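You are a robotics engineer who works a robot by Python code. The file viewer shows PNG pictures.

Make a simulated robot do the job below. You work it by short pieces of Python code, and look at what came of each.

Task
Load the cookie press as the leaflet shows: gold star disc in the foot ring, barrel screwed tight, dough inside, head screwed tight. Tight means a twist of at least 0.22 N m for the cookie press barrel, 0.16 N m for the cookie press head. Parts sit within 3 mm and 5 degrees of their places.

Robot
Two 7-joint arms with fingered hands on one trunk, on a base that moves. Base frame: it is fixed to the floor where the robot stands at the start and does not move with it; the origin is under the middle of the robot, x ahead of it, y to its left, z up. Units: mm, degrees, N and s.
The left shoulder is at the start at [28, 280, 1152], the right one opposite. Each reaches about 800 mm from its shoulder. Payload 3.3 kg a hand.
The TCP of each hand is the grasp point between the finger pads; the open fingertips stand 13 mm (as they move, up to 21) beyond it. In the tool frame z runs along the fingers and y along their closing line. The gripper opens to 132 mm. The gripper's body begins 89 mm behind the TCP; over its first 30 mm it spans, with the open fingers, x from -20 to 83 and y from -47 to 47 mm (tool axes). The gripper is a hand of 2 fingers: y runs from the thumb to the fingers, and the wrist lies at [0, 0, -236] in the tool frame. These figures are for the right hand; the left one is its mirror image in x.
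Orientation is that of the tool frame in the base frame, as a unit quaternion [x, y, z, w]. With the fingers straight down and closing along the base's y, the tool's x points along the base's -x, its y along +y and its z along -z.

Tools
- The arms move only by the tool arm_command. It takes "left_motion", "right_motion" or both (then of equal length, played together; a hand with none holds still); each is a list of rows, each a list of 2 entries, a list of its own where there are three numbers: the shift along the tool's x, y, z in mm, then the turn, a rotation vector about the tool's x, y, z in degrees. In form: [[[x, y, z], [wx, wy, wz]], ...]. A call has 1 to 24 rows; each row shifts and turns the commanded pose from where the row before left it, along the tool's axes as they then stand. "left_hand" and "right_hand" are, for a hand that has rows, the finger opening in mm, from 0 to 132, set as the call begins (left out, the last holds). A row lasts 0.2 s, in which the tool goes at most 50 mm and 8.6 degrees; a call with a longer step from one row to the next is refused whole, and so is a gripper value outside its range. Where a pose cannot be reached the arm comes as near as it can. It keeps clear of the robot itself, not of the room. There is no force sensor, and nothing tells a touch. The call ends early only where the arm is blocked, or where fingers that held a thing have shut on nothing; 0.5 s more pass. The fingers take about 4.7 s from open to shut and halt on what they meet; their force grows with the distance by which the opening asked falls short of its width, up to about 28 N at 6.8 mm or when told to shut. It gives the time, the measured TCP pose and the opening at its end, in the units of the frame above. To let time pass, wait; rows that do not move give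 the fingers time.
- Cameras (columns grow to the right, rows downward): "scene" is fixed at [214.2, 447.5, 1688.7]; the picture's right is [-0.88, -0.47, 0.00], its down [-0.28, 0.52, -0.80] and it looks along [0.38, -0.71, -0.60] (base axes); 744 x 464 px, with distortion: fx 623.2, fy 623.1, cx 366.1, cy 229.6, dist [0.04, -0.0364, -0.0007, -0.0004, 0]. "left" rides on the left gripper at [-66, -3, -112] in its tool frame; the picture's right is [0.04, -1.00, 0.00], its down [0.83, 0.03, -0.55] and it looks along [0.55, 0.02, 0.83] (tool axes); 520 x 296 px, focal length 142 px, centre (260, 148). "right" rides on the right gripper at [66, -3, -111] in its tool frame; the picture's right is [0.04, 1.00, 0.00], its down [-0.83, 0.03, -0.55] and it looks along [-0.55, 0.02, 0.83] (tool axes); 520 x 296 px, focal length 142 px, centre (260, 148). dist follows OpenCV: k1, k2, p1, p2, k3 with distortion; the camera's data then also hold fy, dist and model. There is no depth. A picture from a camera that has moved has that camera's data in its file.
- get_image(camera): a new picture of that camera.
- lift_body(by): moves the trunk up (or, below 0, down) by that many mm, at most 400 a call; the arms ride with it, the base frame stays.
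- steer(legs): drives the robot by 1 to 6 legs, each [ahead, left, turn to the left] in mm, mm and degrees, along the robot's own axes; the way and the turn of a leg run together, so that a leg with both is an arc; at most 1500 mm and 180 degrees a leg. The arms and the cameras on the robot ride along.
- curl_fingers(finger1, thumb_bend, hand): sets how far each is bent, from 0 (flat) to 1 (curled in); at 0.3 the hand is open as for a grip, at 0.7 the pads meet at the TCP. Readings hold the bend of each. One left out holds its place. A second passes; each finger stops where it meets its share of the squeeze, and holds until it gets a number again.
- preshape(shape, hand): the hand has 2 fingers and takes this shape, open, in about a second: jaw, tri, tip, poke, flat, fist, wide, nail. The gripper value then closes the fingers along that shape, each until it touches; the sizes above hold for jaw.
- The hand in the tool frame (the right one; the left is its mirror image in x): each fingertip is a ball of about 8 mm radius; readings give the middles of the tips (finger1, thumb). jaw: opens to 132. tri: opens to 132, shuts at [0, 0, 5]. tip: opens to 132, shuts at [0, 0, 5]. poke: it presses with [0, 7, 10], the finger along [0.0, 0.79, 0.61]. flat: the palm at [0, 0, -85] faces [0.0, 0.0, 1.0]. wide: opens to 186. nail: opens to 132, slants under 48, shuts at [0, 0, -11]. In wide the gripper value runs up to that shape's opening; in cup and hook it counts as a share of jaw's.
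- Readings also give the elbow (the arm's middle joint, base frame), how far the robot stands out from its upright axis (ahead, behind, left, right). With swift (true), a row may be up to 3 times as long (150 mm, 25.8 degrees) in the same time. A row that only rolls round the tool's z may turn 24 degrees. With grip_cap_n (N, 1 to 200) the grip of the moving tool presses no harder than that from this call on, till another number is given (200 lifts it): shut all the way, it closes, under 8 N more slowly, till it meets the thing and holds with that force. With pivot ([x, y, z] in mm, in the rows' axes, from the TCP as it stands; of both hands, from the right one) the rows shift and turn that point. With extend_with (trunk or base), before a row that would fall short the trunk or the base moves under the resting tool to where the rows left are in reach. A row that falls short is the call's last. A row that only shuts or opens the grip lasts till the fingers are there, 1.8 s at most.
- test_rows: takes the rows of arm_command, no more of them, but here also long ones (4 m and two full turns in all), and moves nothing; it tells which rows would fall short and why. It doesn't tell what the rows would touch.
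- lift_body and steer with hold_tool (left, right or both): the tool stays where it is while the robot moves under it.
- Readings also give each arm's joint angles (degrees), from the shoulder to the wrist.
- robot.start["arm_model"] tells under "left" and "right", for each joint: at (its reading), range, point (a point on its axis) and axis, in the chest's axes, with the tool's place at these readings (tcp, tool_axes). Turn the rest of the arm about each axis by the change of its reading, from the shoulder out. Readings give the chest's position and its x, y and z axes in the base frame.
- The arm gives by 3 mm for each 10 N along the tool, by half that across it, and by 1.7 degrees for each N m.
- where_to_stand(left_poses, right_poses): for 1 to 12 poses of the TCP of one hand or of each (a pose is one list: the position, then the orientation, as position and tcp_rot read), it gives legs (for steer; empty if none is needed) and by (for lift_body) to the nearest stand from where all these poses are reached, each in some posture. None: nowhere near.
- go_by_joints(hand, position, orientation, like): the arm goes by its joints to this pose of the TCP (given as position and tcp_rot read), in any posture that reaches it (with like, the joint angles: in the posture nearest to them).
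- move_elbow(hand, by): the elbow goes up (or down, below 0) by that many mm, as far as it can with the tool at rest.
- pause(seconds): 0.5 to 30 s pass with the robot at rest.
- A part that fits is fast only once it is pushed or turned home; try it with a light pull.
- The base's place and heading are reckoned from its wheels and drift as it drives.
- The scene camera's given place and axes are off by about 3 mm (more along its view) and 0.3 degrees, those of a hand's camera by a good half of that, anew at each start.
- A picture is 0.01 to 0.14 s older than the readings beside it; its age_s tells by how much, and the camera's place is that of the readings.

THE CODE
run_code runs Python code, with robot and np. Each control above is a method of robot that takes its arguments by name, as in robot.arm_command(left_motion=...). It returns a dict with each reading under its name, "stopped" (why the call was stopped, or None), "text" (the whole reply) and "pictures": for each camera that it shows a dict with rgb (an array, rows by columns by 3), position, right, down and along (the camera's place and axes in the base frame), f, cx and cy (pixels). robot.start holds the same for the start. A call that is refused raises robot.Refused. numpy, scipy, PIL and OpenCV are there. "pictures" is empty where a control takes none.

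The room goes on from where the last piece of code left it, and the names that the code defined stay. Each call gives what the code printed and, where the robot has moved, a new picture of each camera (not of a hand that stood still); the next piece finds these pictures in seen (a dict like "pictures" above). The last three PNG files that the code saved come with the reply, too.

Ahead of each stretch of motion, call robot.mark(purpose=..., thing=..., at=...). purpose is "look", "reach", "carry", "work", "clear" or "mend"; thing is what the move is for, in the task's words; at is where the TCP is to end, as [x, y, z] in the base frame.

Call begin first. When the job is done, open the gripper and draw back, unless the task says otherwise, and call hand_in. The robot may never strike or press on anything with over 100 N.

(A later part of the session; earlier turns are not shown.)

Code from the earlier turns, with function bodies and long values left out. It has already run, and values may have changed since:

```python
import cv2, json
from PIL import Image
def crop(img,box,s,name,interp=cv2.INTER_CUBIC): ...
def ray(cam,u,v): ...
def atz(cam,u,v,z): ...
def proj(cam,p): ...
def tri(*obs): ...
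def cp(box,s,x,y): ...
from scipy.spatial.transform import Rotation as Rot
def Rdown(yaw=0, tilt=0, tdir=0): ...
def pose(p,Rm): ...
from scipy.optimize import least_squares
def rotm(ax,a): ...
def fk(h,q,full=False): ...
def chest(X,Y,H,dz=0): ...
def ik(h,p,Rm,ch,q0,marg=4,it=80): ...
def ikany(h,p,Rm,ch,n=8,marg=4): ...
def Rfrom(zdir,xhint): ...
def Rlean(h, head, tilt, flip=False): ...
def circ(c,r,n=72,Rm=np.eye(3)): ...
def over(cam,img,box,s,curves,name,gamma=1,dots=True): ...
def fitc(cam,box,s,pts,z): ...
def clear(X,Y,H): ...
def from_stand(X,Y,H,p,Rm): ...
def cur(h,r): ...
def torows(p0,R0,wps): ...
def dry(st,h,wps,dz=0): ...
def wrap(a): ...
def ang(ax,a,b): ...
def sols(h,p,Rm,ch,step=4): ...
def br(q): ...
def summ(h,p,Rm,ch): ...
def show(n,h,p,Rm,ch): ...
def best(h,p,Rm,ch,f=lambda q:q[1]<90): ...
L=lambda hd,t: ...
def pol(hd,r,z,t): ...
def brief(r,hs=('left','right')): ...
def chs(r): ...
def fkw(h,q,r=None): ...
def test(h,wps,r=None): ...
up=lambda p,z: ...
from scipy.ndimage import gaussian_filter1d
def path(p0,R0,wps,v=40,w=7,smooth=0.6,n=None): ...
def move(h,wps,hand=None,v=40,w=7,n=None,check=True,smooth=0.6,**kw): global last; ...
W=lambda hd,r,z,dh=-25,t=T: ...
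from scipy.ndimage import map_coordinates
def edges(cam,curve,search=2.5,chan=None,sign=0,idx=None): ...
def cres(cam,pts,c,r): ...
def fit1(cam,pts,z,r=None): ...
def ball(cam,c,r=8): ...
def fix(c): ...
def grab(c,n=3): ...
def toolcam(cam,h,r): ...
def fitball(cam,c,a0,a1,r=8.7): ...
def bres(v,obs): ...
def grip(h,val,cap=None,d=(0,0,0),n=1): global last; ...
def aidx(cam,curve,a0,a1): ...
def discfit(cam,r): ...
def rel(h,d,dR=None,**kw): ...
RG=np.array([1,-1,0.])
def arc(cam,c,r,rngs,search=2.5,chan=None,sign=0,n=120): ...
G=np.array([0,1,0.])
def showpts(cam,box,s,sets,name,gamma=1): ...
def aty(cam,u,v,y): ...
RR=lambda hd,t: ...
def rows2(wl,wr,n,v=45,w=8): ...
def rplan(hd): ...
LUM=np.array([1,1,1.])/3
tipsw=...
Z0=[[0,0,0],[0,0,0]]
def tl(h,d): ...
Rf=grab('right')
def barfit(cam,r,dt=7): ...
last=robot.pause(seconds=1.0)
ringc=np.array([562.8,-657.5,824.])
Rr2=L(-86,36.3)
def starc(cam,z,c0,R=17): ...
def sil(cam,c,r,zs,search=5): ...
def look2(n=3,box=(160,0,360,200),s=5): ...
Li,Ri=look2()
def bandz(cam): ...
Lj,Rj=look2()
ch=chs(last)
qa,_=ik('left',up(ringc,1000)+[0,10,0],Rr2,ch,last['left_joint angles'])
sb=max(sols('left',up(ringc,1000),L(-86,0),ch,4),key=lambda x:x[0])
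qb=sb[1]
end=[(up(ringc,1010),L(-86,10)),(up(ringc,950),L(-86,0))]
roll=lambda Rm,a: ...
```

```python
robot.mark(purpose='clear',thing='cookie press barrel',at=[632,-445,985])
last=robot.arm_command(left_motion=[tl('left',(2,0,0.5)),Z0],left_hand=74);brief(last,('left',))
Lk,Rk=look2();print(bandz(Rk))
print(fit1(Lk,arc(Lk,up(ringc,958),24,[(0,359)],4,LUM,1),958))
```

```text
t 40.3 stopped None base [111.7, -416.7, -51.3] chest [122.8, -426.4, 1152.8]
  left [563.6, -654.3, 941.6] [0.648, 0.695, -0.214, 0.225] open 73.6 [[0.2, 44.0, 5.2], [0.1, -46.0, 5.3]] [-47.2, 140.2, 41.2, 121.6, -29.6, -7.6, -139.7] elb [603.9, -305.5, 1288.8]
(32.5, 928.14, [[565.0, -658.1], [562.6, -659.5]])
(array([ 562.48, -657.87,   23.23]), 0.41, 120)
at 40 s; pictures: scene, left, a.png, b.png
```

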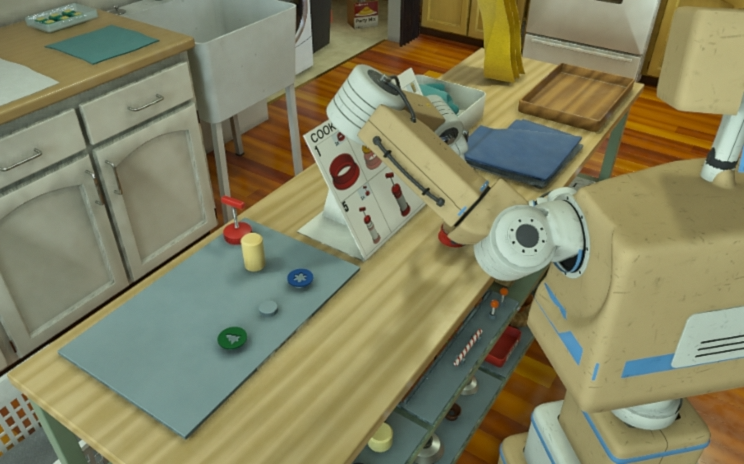

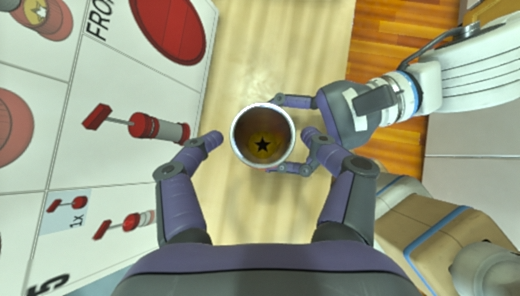

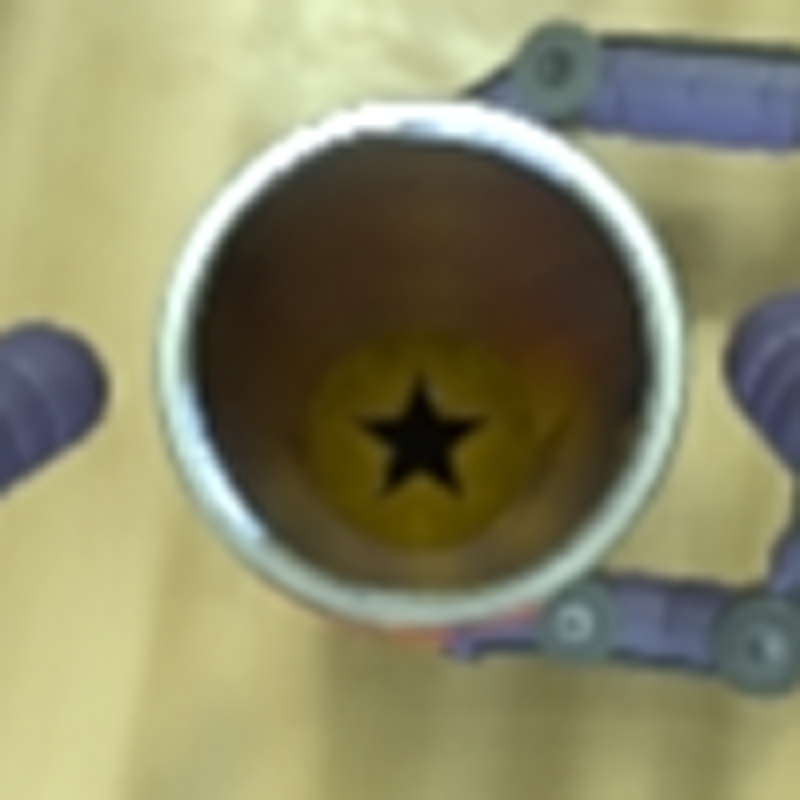

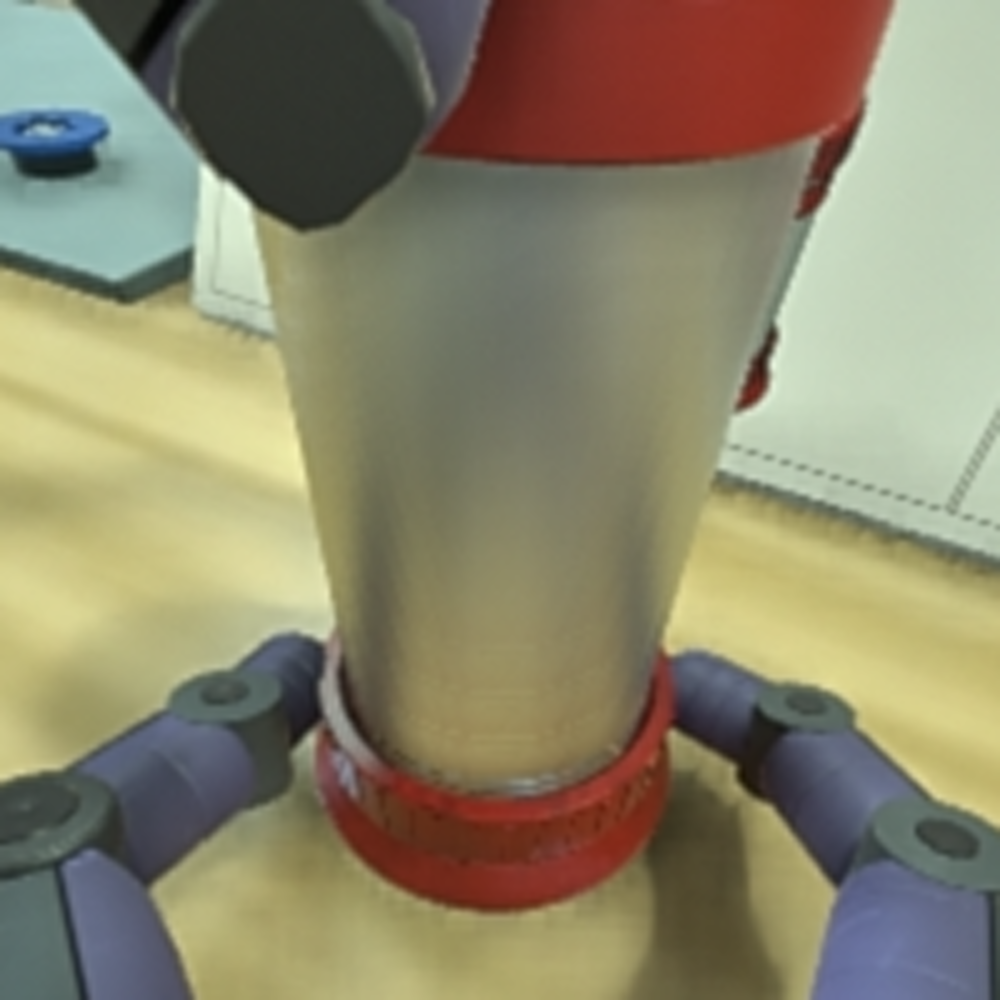

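```python
robot.mark(purpose='reach',thing='cookie press barrel',at=[563,-658,946])
pv=np.array([632,-442,1000.]);Rv=L(-86,42)
r=move('left',[(np.array([566,-625,1005.]),Rr2),(pv,roll(Rv,-120))],v=30,w=8.3)
if r:
    last=robot.move_elbow(hand='left',by=float(1140-last['left_elbow'][2]));brief(last)
    print(test('left',[(np.array([590,-570,1025.]),roll(L(-86,36),-190)),(up(ringc,1010),roll(L(-86,0),-290)),(up(ringc,945),roll(L(-86,0),-300))]))
```

```text
18 rows
t 44.4 stopped None base [111.7, -416.7, -51.3] chest [122.9, -425.5, 1152.2]
  left [631.6, -441.2, 1000.7] [-0.275, 0.892, -0.348, -0.082] open 74.0 [[-0.1, 44.6, 4.7], [0.1, -46.0, 5.3]] [-20.1, 76.5, 60.2, 133.9, -83.0, 14.2, -53.7] elb [569.4, -80.6, 1105.3]
t 45.7 stopped None base [111.7, -416.7, -51.3] chest [122.8, -425.4, 1152.2]
  left [631.6, -441.1, 1001.2] [-0.273, 0.893, -0.348, -0.081] open 74.0 [[-0.1, 44.6, 4.7], [0.1, -46.0, 5.3]] [-59.4, 78.9, 90.9, 133.9, -71.6, 15.0, -53.5] elb [561.8, -61.8, 1139.0]
  right [558.7, -660.1, 841.5] [0.806, 0.141, 0.566, -0.1] open 58.0 [[0.5, 35.0, 5.0], [0.2, -38.9, 4.5]] [41.0, -9.5, -43.9, 59.8, -35.2, -12.8, 110.2] elb [86.8, -722.6, 942.7]
left hand would fall short: row 2, 3 (row 2: joint 2, 5 at its end (1 is at the shoulder); short by 42.0 mm and 45.0 degrees; another posture of the arm reaches the last pose; with extend_with the robot looks for a place from which the rows are in reach)
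at 46 s; pictures: scene, left
```

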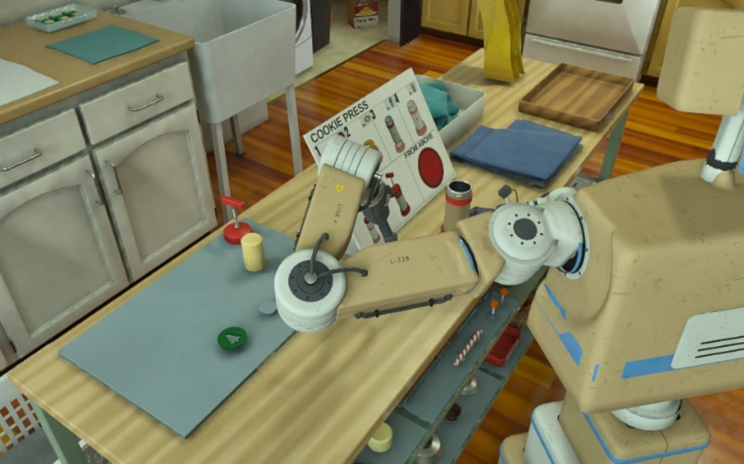

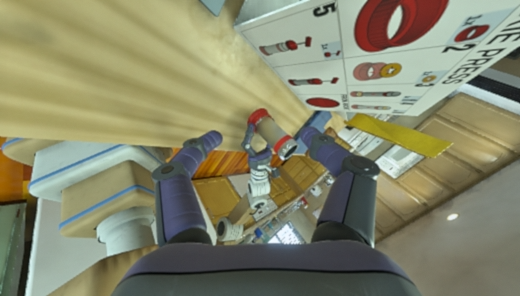

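```python
ch=chs(last);qa=np.array(last['left_joint angles'])
def leafd(p):
    # distance to the leaflet's sheet
    o=np.array([702.7,-485,824.]);e1=np.array([-0.107,-0.994,0]);e2=np.array([0.5,-0.054,0.864]);e2/=np.linalg.norm(e2)
    d=p-o;return np.linalg.norm(d-np.clip(d@e1,0,425)*e1-np.clip(d@e2,0,300)*e2)
HP=np.array([[0,45,5],[0,-45,5],[0,56,-15],[0,-56,-15],[0,56,-51],[0,-56,-51],[-75,0,-125],[35,0,-120],[0,0,-236]],float)
def clr(p,Rt):
    Q=p+HP@Rt.T
    return round(min(leafd(q) for q in Q)-15),round(min(np.hypot(max(0,np.linalg.norm(q[:2]-ringc[:2])-29),max(0,q[2]-958)) for q in Q)-11)
for tgt,Rm in [((600,-530,1040),roll(L(-86,38),-290)),((615,-480,1030),roll(L(-86,40),-290))]:
    ss=[q for m,q in sols('left',tgt,Rm,ch,4) if q[0]>90 and q[4]<0 and m>8];print([q.round().tolist() for q in ss])
    if not ss: continue
    qb=min(ss,key=lambda q:abs(q[0]-120))
    for s in np.linspace(0,1,11):
        p,Rt,pts=fkw('left',qa+s*(qb-qa));print(p.round(),Rt[:,2].round(2),pts[3].round(),clr(p,Rt))
crop(seen['left']['rgb'],(225,90,325,175),10,'a.png');crop(seen['scene']['rgb'],(425,165,525,245),10,'b.png')
```

```text
[[126.0, 75.0, -92.0, 131.0, -72.0, 11.0, 139.0], [138.0, 75.0, -106.0, 132.0, -68.0, 11.0, 139.0], [148.0, 74.0, -118.0, 132.0, -64.0, 12.0, 139.0], [156.0, 72.0, -129.0, 132.0, -60.0, 12.0, 140.0]]
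[ 630. -440. 1002.] [ 0.05 -0.67 -0.74] [ 563.  -60. 1138.] (129, 180)
[ 621. -455. 1000.] [ 0.01 -0.7  -0.71] [ 569.  -68. 1122.] (122, 172)
[ 610. -474. 1001.] [-0.04 -0.72 -0.69] [ 577.  -81. 1110.] (119, 154)
[ 598. -493. 1004.] [-0.08 -0.74 -0.67] [ 588.  -96. 1104.] (120, 132)
[ 585. -511. 1008.] [-0.12 -0.74 -0.66] [ 599. -113. 1103.] (127, 115)
[ 574. -526. 1013.] [-0.15 -0.73 -0.67] [ 609. -130. 1110.] (138, 105)
[ 567. -537. 1018.] [-0.15 -0.71 -0.69] [ 618. -145. 1123.] (151, 99)
[ 565. -543. 1022.] [-0.14 -0.69 -0.71] [ 624. -156. 1141.] (164, 96)
[ 570. -545. 1027.] [-0.1  -0.66 -0.74] [ 626. -162. 1162.] (174, 96)
[ 582. -540. 1033.] [-0.03 -0.64 -0.77] [ 624. -162. 1185.] (179, 102)
[ 600. -530. 1040.] [ 0.04 -0.61 -0.79] [ 618. -156. 1207.] (170, 119)
[]
at 46 s; pictures: a.png, b.png
```

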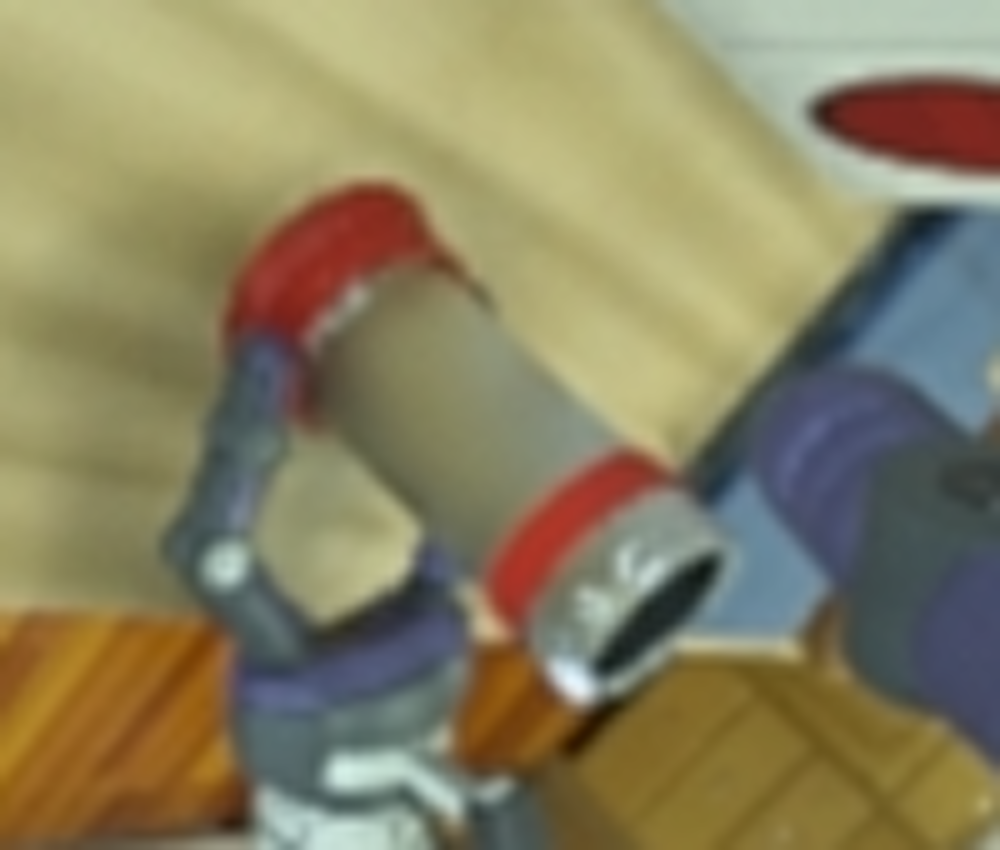

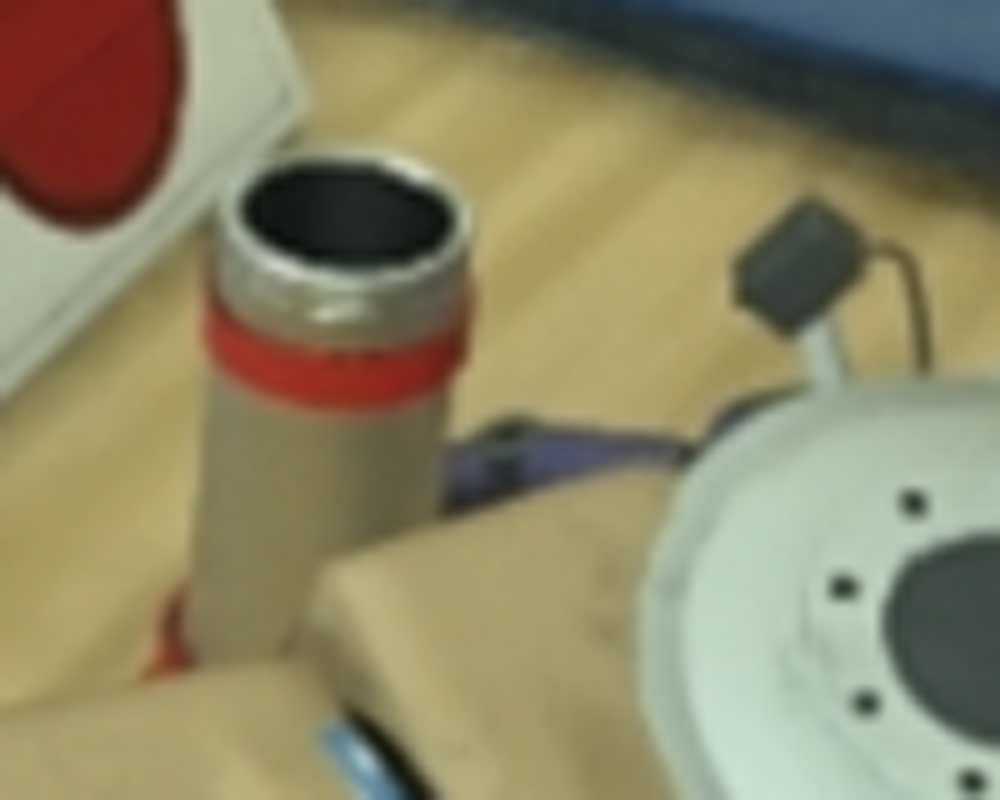

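```python
Rm=roll(L(-86,38),-290)
last=robot.go_by_joints(hand='left',position=[600,-530,1040],orientation=Rot.from_matrix(Rm).as_quat().tolist(),like=[126,75,-92,131,-72,11,139]);brief(last)
for tot in (305,312,320):
    print(tot,test('left',[(up(ringc,1005),roll(L(-86,0),-tot)),(up(ringc,941),roll(L(-86,0),-tot))]+[(up(ringc,940),roll(L(-86,0),-tot+a)) for a in (110,220,325)]))
```

```text
t 51.0 stopped None base [111.7, -416.7, -51.3] chest [123.4, -425.4, 1150.9]
  left [600.6, -530.9, 1039.9] [0.925, 0.196, -0.045, 0.322] open 74.0 [[-0.1, 44.6, 4.7], [0.1, -46.0, 5.3]] [130.0, 75.7, -95.3, 131.9, -71.5, 11.8, 139.3] elb [614.0, -153.7, 1208.1]
  right [559.4, -660.3, 841.9] [0.805, 0.141, 0.567, -0.1] open 58.0 [[0.5, 35.0, 5.0], [0.2, -38.9, 4.5]] [41.1, -9.3, -44.1, 60.1, -35.1, -12.8, 110.5] elb [85.3, -723.6, 942.3]
305 every row is in reach
312 every row is in reach
320 every row is in reach
at 51 s; pictures: scene, left
```

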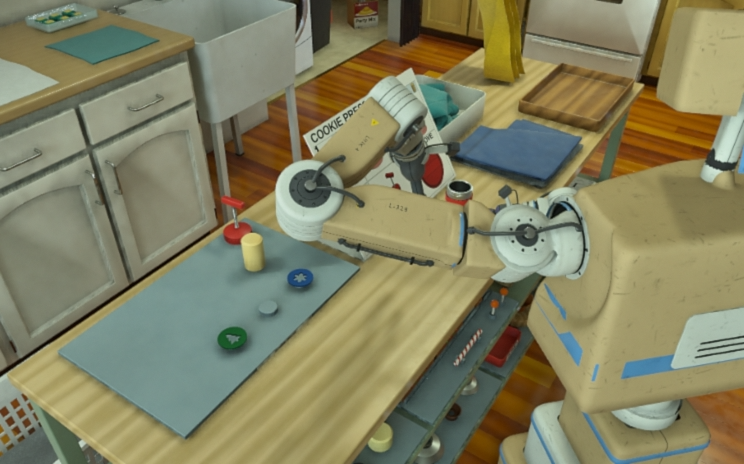

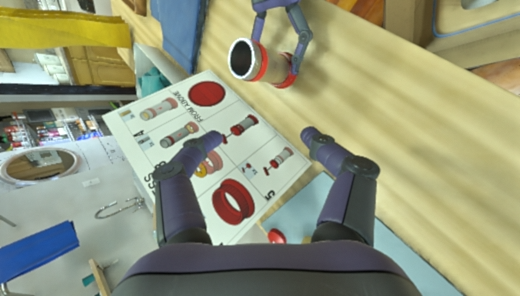

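```python
ax=np.array([562.8,-658.0]);Rs=roll(L(-86,0),-312)
move('left',[(up(ax,1005),Rs),(up(ax,941),Rs,18)],v=30,w=7,smooth=0.5)
Ll=grab('left');Rl=grab('right')
def topfit(cam,z):
    a=fit1(cam,arc(cam,up(ax,z),23.7,[(0,359)],4,LUM,1),z);return fit1(cam,arc(cam,up(a[0],z),a[0][2],[(0,359)],2,LUM,1),z)
for z in (956,958):print(topfit(Ll,z))
print(tipsw('left'),cur('left',last)[1][:,2].round(4),bandz(Rl),toolcam(Ll,'left',last)['position'])
_=over(Ll,Ll['rgb'],(170,60,350,210),6,[circ(up(ax,957),26.5),circ(up(ax,942),29),circ(up(ax,928),29),np.linspace(*tipsw('left'),31)],'a.png');crop(Rl['rgb'],(160,0,360,200),5,'b.png')
```

```text
11 rows
t 54.1 stopped None base [111.7, -416.7, -51.3] chest [121.5, -426.8, 1151.8]
  left [563.4, -657.5, 940.7] [0.921, 0.39, -0.003, 0.003] open 74.0 [[-0.1, 44.6, 4.7], [0.1, -46.0, 5.3]] [120.4, 12.9, -121.4, 76.9, -71.9, 32.0, 158.9] elb [546.7, -443.2, 1274.6]
(array([ 563.39, -654.73,   24.09]), 0.18, 120)
(array([ 562.44, -655.69,   23.59]), 0.18, 120)
[array([ 595.34449443, -688.64551376,  936.14300006]), array([ 530.41826074, -625.45887037,  935.25290101])] [-0.0032 -0.0079 -1.    ] (32.2, 927.29, [[563.1, -657.9], [561.1, -659.3]]) [ -64.98389038   -2.4172801  -112.30076023]
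at 54 s; pictures: scene, left, a.png, b.png
```

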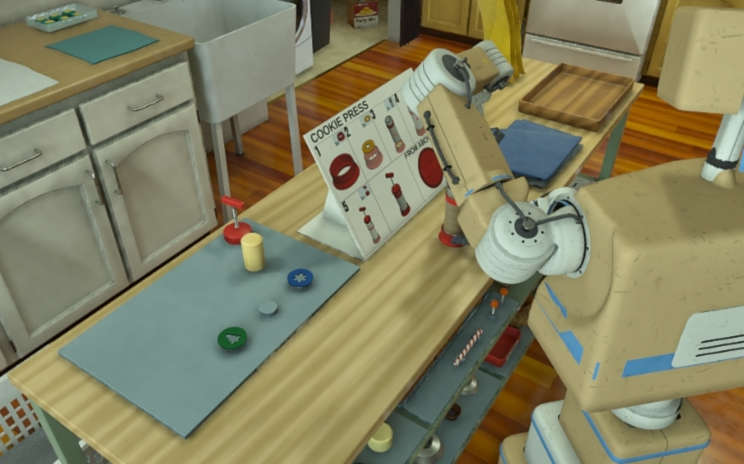

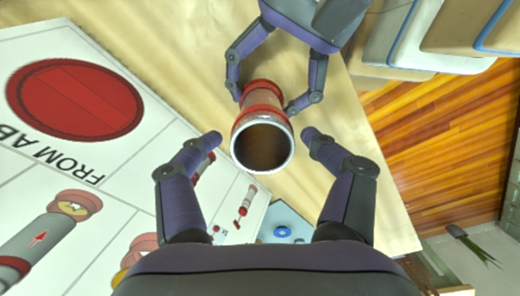

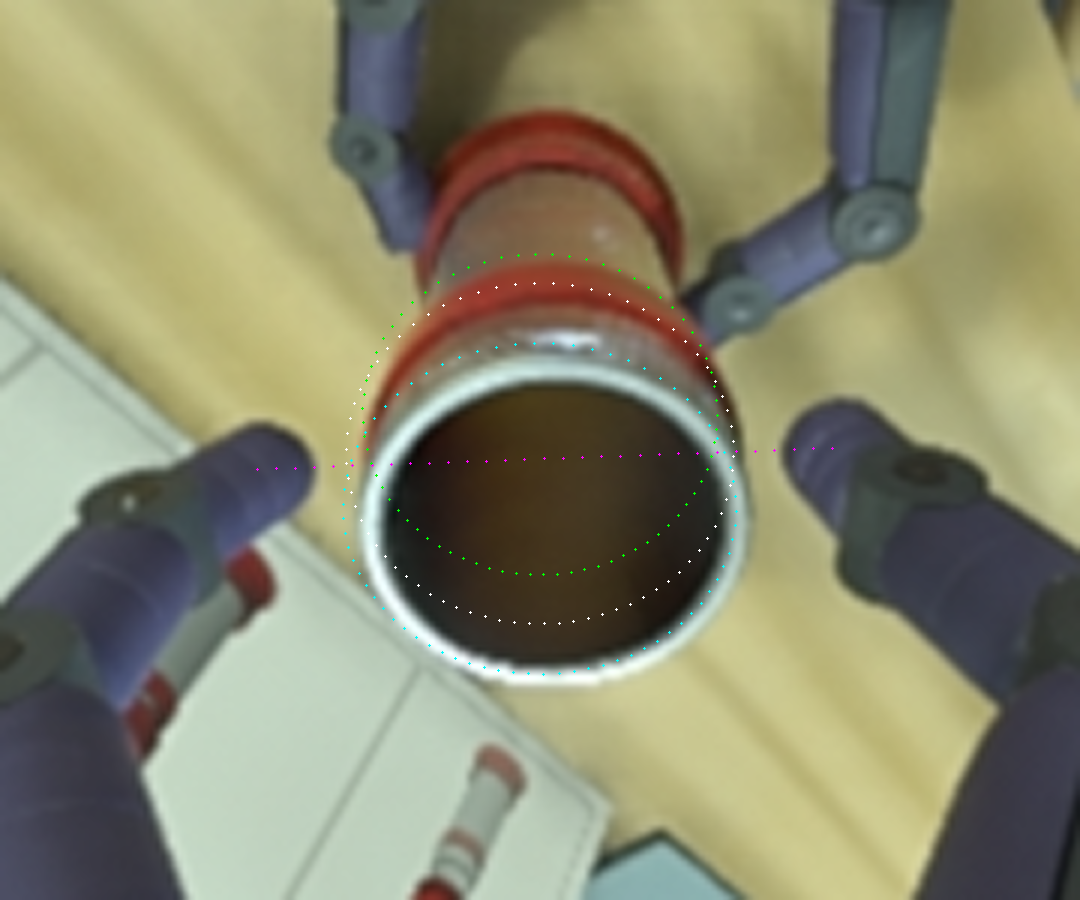

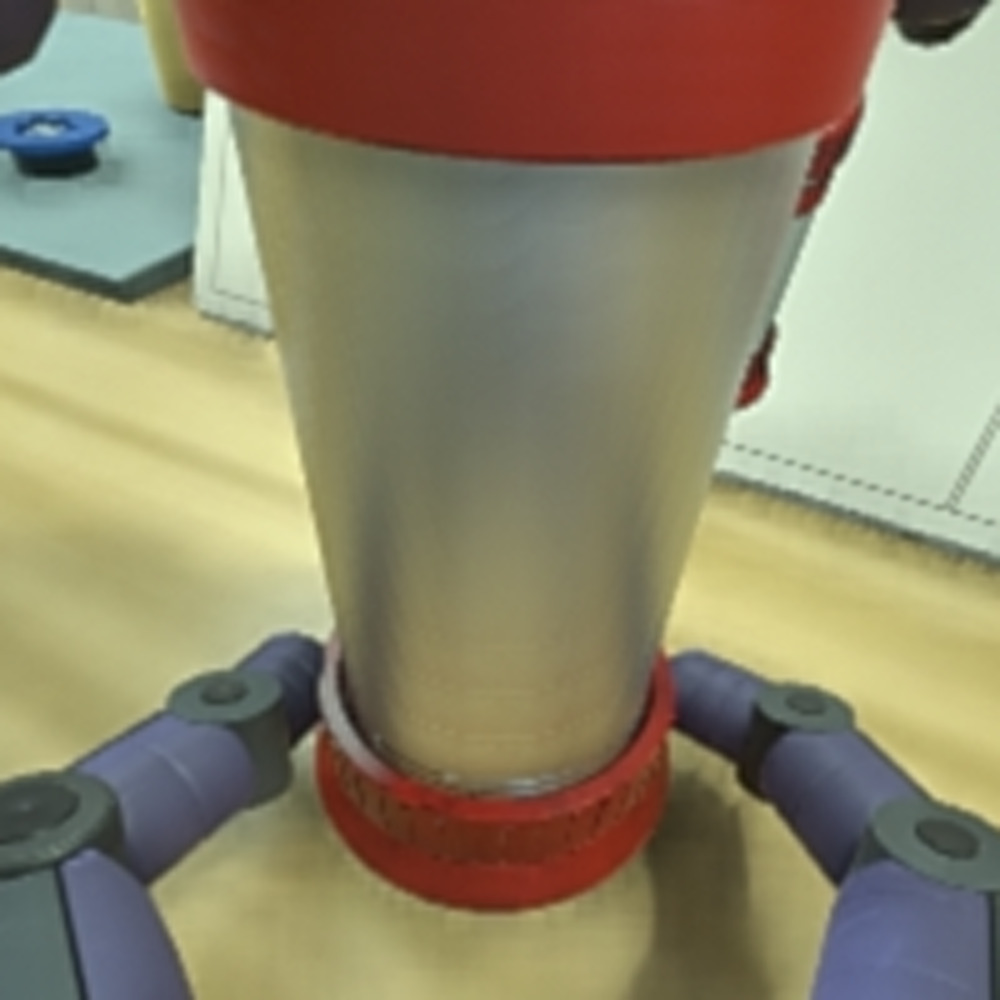

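```python
robot.mark(purpose='work',thing='cookie press barrel',at=[562.5,-656.5,936])
p,Rt=cur('left',last);w0=Rot.from_matrix(Rt.T@Rs).as_rotvec(degrees=True);w0[2]=0;print(w0)
last=robot.arm_command(left_motion=[[[0,-1.5,0.5],(0.7*w0).tolist()]]+[Z0]*7,left_hand=0,grip_cap_n=14);brief(last)
def yaw(h,r=None):
    Rt=cur(h,r or last)[1];return round(float(np.degrees(np.arctan2(Rt[1,1],Rt[0,1]))),2)
def cyaw(c): return round(float(np.degrees(np.arctan2(c['right'][1],c['right'][0]))),2)
SH=[]
def snap():
    l=grab('left');r_=grab('right');SH.append((l,r_,last));print('yaw',yaw('left'),cyaw(l),'right',cyaw(r_),'band',bandz(r_))
def sheet(k=3):
    a=np.hstack([cv2.resize(np.ascontiguousarray(s[0]['rgb'][65:185,205:320]),None,fx=5,fy=5,interpolation=cv2.INTER_CUBIC) for s in SH[-k:]]);Image.fromarray(a).save('a.png')
    a=np.hstack([cv2.resize(np.ascontiguousarray(s[1]['rgb'][0:195,180:345]),None,fx=3.5,fy=3.5,interpolation=cv2.INTER_CUBIC) for s in SH[-k:]]);Image.fromarray(a).save('b.png')
def twist(deg,dz,step=18,**kw):
    global last
    n=int(np.ceil(abs(deg)/step));last=robot.arm_command(left_motion=[[[0,0,dz/n],[0,0,deg/n]]]*n,**kw);brief(last)
snap();twist(90,1.8,15);snap();sheet(2)
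```

```text
[0.18209068 0.45069024 0.        ]
t 55.8 stopped None base [111.7, -416.7, -51.3] chest [121.6, -426.9, 1151.8]
  left [562.2, -656.7, 940.3] [0.92, 0.391, 0.0, -0.003] open 52.9 [[0.0, 34.5, 4.9], [-0.5, -33.0, 3.7]] [120.3, 12.3, -121.6, 76.6, -72.3, 32.3, 158.8] elb [543.3, -447.4, 1276.0]
  right [559.5, -660.5, 842.0] [0.805, 0.141, 0.567, -0.1] open 58.0 [[0.5, 35.0, 5.0], [0.2, -38.9, 4.5]] [40.9, -9.4, -44.2, 60.1, -34.9, -12.9, 110.4] elb [86.7, -723.0, 944.2]
yaw -43.95 133.62 right -69.23 band (32.3, 927.31, [[563.0, -658.0], [561.0, -659.3]])
t 57.5 stopped None base [111.7, -416.7, -51.3] chest [121.5, -426.8, 1152.1]
  left [561.1, -656.2, 939.6] [0.927, -0.375, 0.0, -0.004] open 52.8 [[0.0, 34.5, 4.9], [-0.5, -33.0, 3.7]] [124.4, 10.7, -129.7, 79.9, -63.0, 36.5, 73.9] elb [535.5, -443.7, 1290.7]
  right [559.3, -660.5, 842.2] [0.805, 0.141, 0.567, -0.099] open 58.0 [[0.5, 35.0, 5.0], [0.2, -38.9, 4.5]] [40.9, -9.4, -44.3, 60.2, -34.8, -13.0, 110.3] elb [86.7, -723.0, 944.2]
yaw -134.05 43.44 right -69.27 band (35.9, 926.79, [[562.6, -657.6], [559.8, -659.2]])
at 57 s; pictures: scene, left, a.png, b.png
```

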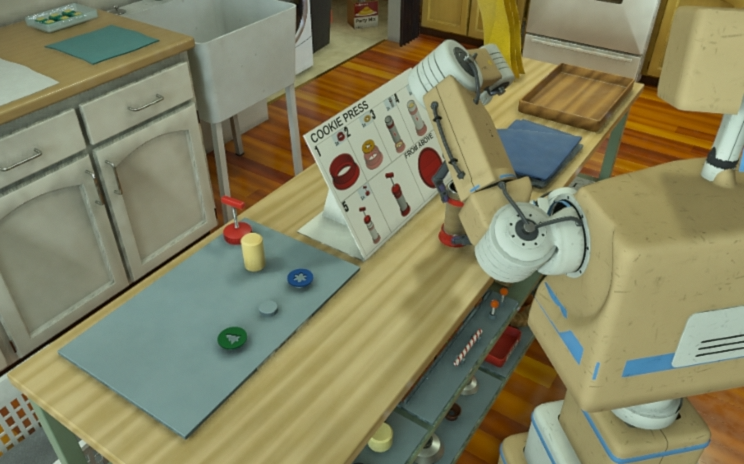

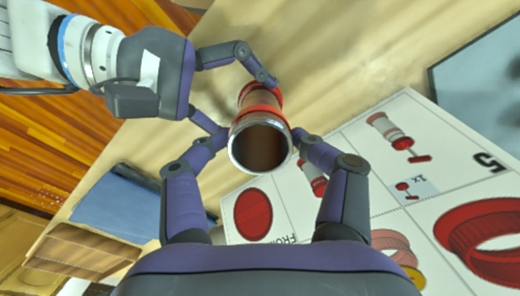

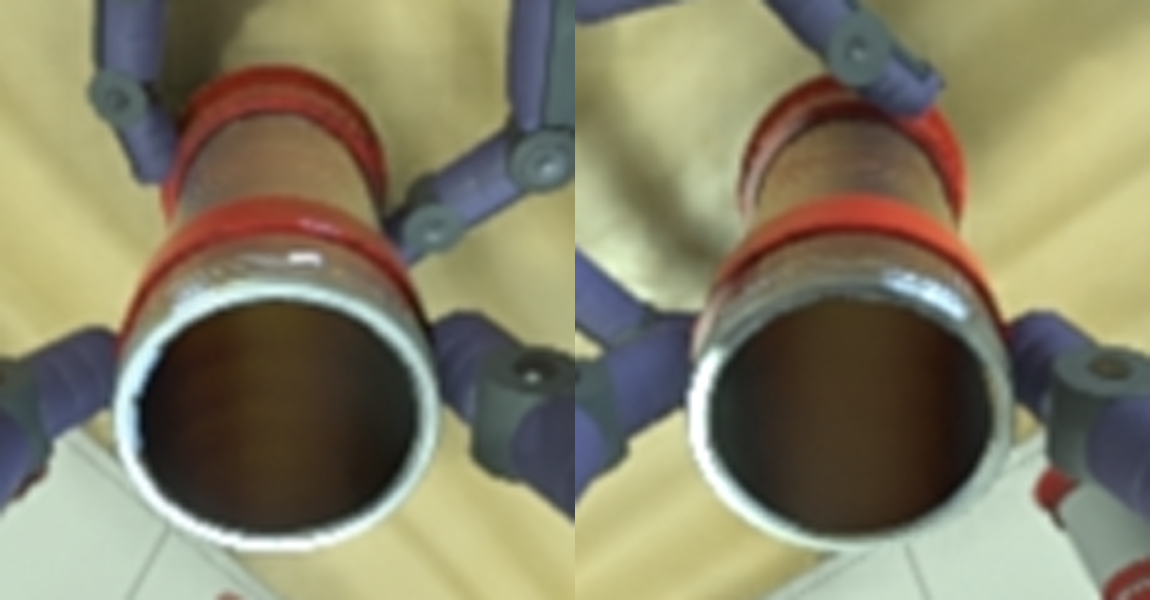

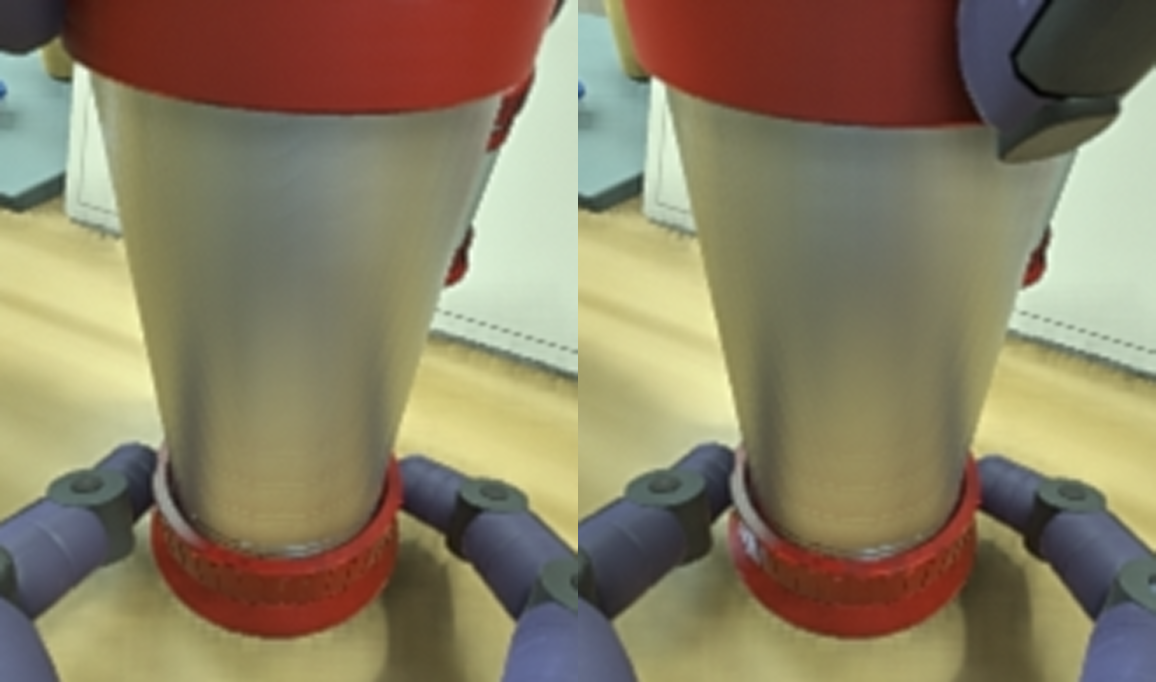

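```python
twist(120,1.0,15);snap();sheet(2)
```

```text
t 59.6 stopped None base [111.7, -416.7, -51.3] chest [122.2, -428.1, 1152.1]
  left [561.5, -656.5, 937.7] [-0.139, 0.99, 0.001, 0.001] open 52.6 [[0.1, 34.1, 4.2], [-0.5, -33.0, 3.7]] [123.9, 10.9, -128.8, 79.6, -64.0, 35.8, -46.6] elb [535.9, -444.8, 1289.1]
  right [559.2, -660.4, 841.9] [0.806, 0.141, 0.567, -0.1] open 58.2 [[0.5, 35.0, 5.0], [0.3, -39.7, 4.6]] [40.9, -9.4, -44.2, 60.4, -34.9, -13.2, 110.5] elb [86.3, -722.7, 944.4]
yaw 105.98 -76.4 right -69.28 band (39.1, 925.85, [[562.5, -657.4], [559.6, -659.3]])
at 60 s; pictures: scene, left, a.png, b.png
```

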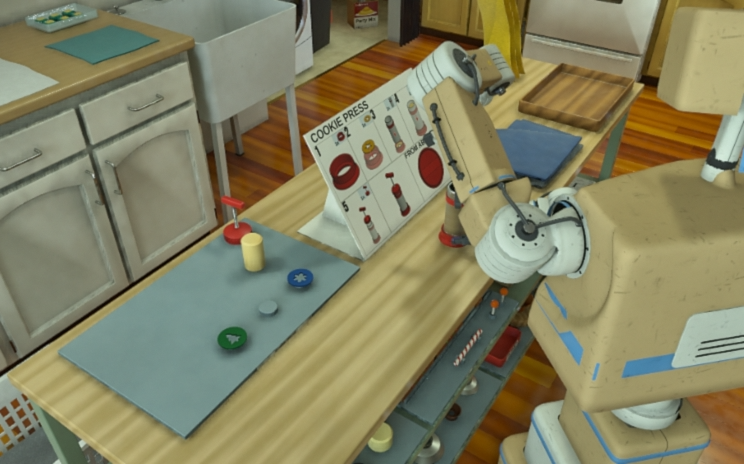

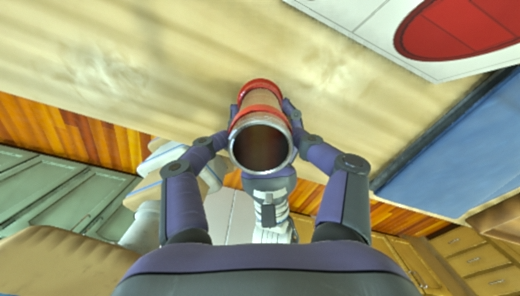

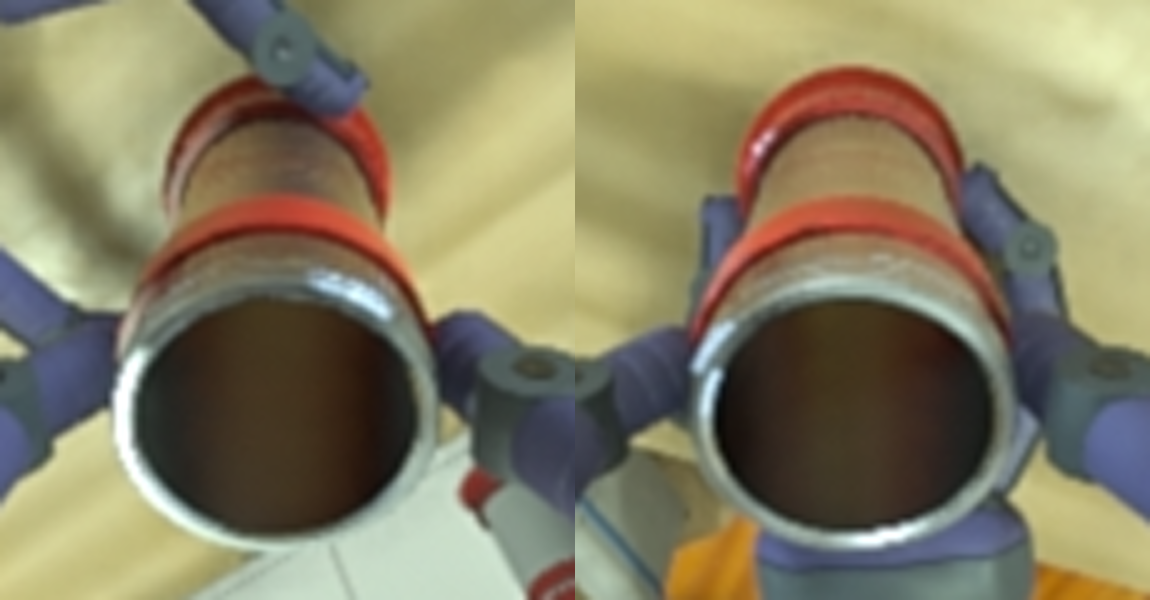

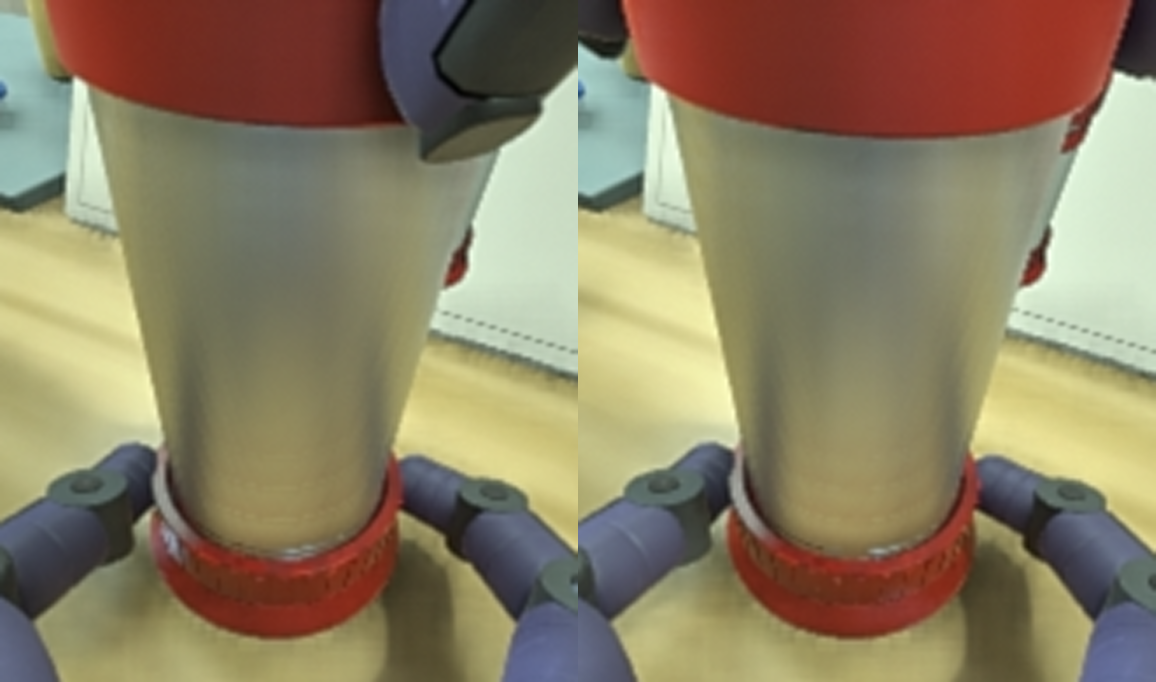

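```python
def twist(deg,dz,step=18,dxy=(0,0),**kw):
    global last
    n=int(np.ceil(abs(deg)/step));rows=[[[0,0,dz/n],[0,0,deg/n]] for i in range(n)]
    if np.any(dxy): rows[0][0]=(np.array(tl('left',(*dxy,0))[0])+[0,0,dz/n]).tolist()
    t=robot.test_rows(left_motion=rows)['text'].split('\n')[0]
    if 'every row' not in t: print('NOT MOVED',t);return
    last=robot.arm_command(left_motion=rows,**kw);brief(last)
twist(118,1.0,15,(1,0));snap();sheet(2)
```

```text
t 61.6 stopped None base [111.7, -416.7, -51.3] chest [122.4, -427.7, 1150.3]
  left [561.7, -655.8, 938.5] [0.776, 0.63, 0.0, -0.001] open 52.6 [[0.0, 35.0, 5.7], [-0.5, -33.0, 3.7]] [127.4, 9.0, -136.7, 81.9, -54.3, 39.6, -159.7] elb [527.4, -441.1, 1303.7]
  right [559.8, -660.5, 842.2] [0.806, 0.141, 0.567, -0.1] open 58.2 [[0.5, 35.0, 5.0], [0.3, -39.7, 4.6]] [41.0, -9.5, -44.2, 60.1, -34.8, -13.0, 110.4] elb [86.3, -722.2, 944.2]
yaw -11.86 165.69 right -69.3 band (39.3, 925.68, [[563.8, -657.3], [560.9, -659.2]])
at 62 s; pictures: scene, left, a.png, b.png
```

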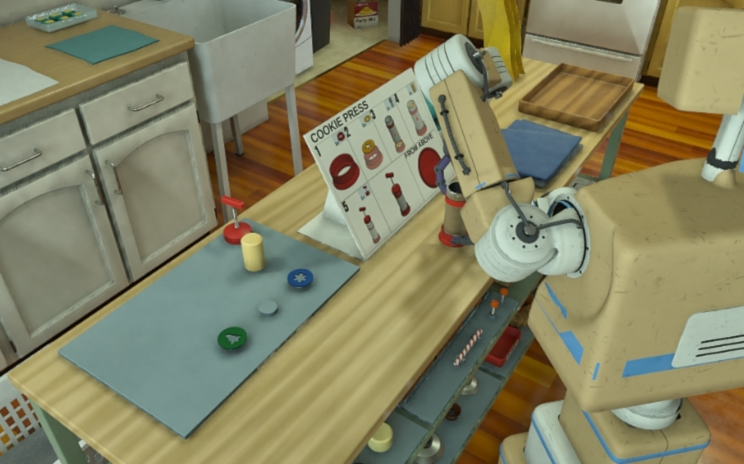

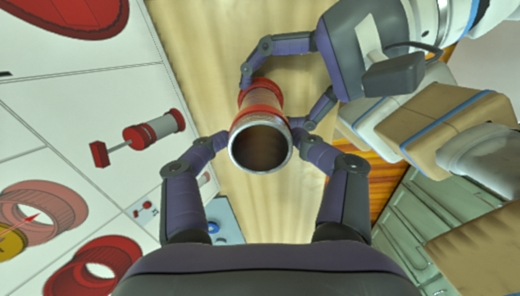

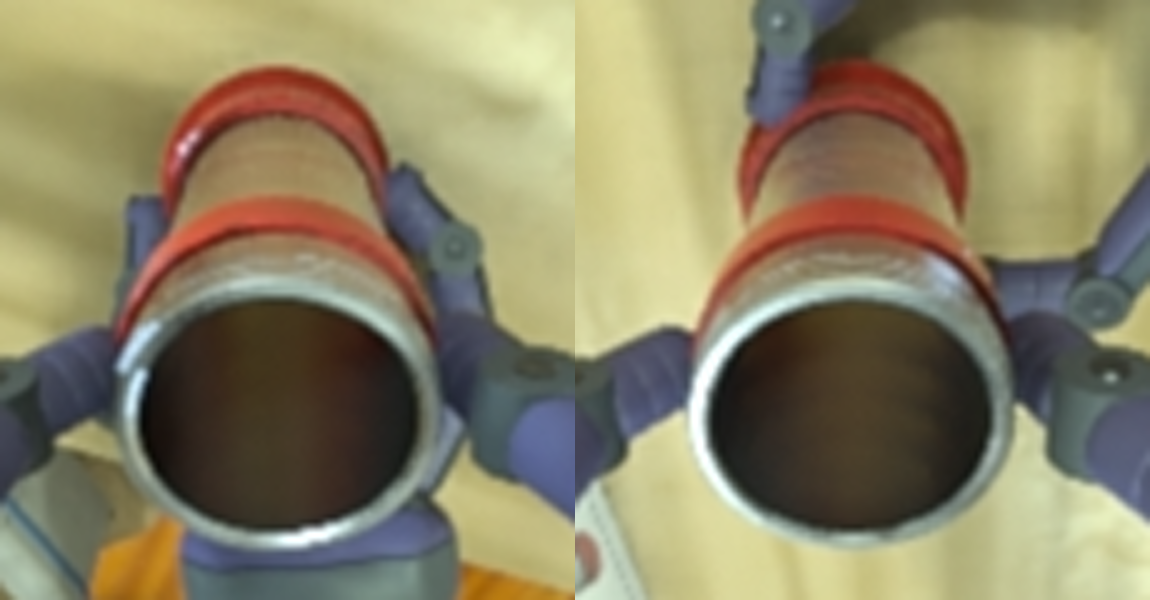

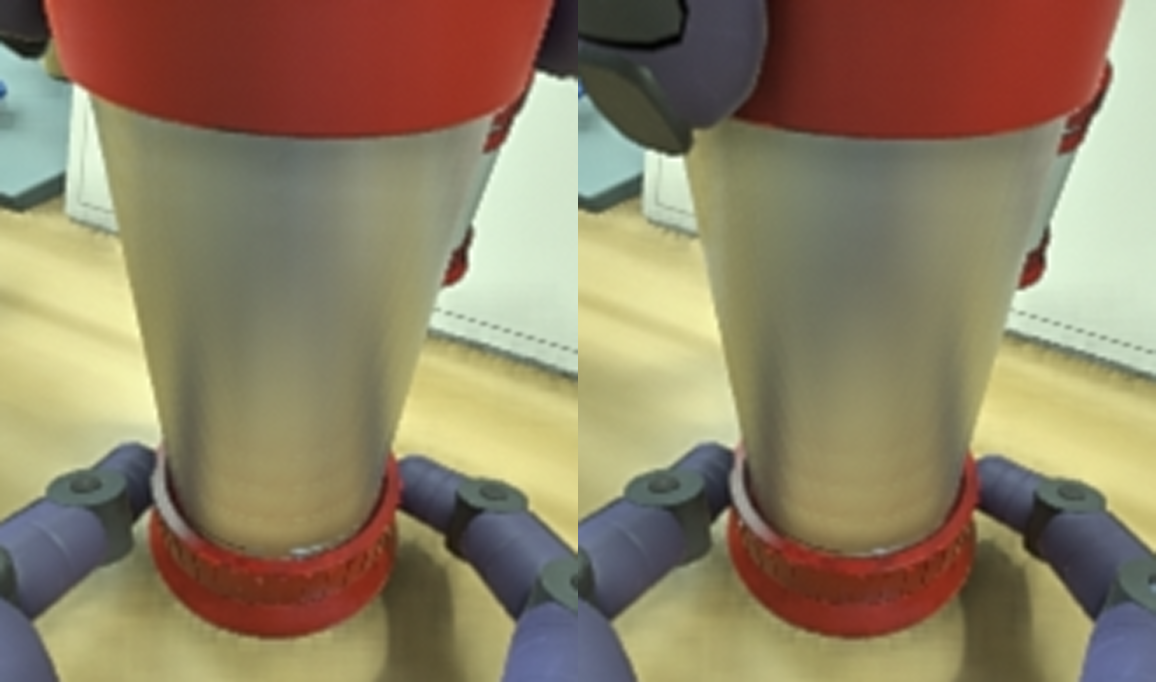

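```python
RC=dict(Rf)
def asRC(c): d=dict(RC);d['rgb']=c['rgb'];return d
def scan(im,pts,dr,search,chan=None,sig=6):
    out=[];s=np.arange(-search,search+.01,.1)
    for q in pts:
        Q=np.array(q)+s[:,None]*np.array(dr);v=np.stack([map_coordinates(im[...,k],[Q[:,1],Q[:,0]],order=1,mode='nearest') for k in range(3)],1)
        g=gaussian_filter1d(v,sig,axis=0,order=1);g=np.linalg.norm(g,axis=1) if chan is None else g@chan
        out.append(Q[np.argmax(g)])
    return np.array(out)
def barrelpose(c,v0=36):
    cam=asRC(c);im=cam['rgb'].astype(float)
    vs=np.arange(72,118,2.)
    Lp=scan(im,[(216+(v-72)*0.2,v) for v in vs],(1,0),6,-LUM);Rp=scan(im,[(304+(v-92)*-0.29,v) for v in np.r_[50:62:2,84:88:2,100:120:2]],(1,0),6,LUM)
    Lp2=scan(im,[(216+(v-72)*0.2,v) for v in range(48,60,2)],(1,0),6,-LUM)
    B=scan(im,[(u,v0) for u in range(240,290,2)],(0,1),14,G)
    rim=scan(im,[(u,159.5) for u in range(252,268,2)],(0,1),3,RG)[:,1].mean();ft=scan(im,[(u,182) for u in range(252,268,2)],(0,1),3,G)[:,1].mean()
    def f(v):
        c0=np.array([v[0],v[1],848]);a=np.array([v[2],v[3],1]);a/=np.linalg.norm(a);out=[]
        for q in np.vstack([Lp,Lp2,Rp]):
            o,d=ray(cam,*q);n=np.cross(d,a);out.append(abs((c0-o)@n)/np.linalg.norm(n)-26)
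        cb=c0+a*v[4]
        for q in B:
            o,d=ray(cam,*q);w=o-cb;wp=w-a*(w@a);dp=d-a*(d@a);A=dp@dp;Bq=wp@dp;t=(-Bq-np.sqrt(max(Bq*Bq-A*(wp@wp-28.5**2),0)))/A;out.append((w+d*t)@a)
        return np.array(out)
    o=least_squares(f,[562.5,-658,0,0,78],loss='soft_l1',f_scale=.2,x_scale=[1,1,.01,.01,1]);v=o.x
    return dict(xy=v[:2].round(2).tolist(),tilt=np.degrees(v[2:4]).round(2).tolist(),band=round(848+v[4],2),rim=round(rim,2),foot=round(ft,2),sd=round(float(np.std(o.fun)),2))
print(barrelpose(Ri,17));print(barrelpose(Rj));print(barrelpose(Rl))
for s in SH: print(barrelpose(s[1]),s[0]['position'],topfit(s[0],s[0]['position'][2]-95)[0])
```

```text
{'xy': [562.65, -658.36], 'tilt': [-1.6, -1.13], 'band': np.float64(931.61), 'rim': np.float64(159.38), 'foot': np.float64(181.64), 'sd': 0.12}
{'xy': [564.01, -656.96], 'tilt': [-3.76, -2.37], 'band': np.float64(929.74), 'rim': np.float64(159.3), 'foot': np.float64(181.81), 'sd': 0.19}
{'xy': [563.88, -656.93], 'tilt': [-3.32, -2.24], 'band': np.float64(929.52), 'rim': np.float64(159.24), 'foot': np.float64(181.84), 'sd': 0.18}
{'xy': [563.94, -656.91], 'tilt': [-3.44, -2.25], 'band': np.float64(929.6), 'rim': np.float64(159.26), 'foot': np.float64(181.82), 'sd': 0.18} [ 513.9 -702.  1051.9] [ 561.57 -655.51   23.7 ]
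{'xy': [564.0, -656.77], 'tilt': [-4.24, -2.35], 'band': np.float64(929.42), 'rim': np.float64(159.49), 'foot': np.float64(181.89), 'sd': 0.2} [ 516.7 -609.4 1051.9] [ 562.24 -656.72   23.33]
{'xy': [564.25, -656.28], 'tilt': [-4.38, -2.75], 'band': np.float64(928.8), 'rim': np.float64(159.36), 'foot': np.float64(181.84), 'sd': 0.22} [ 627.1 -641.2 1050.4] [ 563.91 -657.08   23.07]
{'xy': [564.65, -656.09], 'tilt': [-4.13, -2.87], 'band': np.float64(928.38), 'rim': np.float64(158.93), 'foot': np.float64(181.79), 'sd': 0.25} [ 546.2 -718.3 1049.6] [ 562.45 -654.42   23.26]
at 62 s; pictures: none, as the robot has not moved
```

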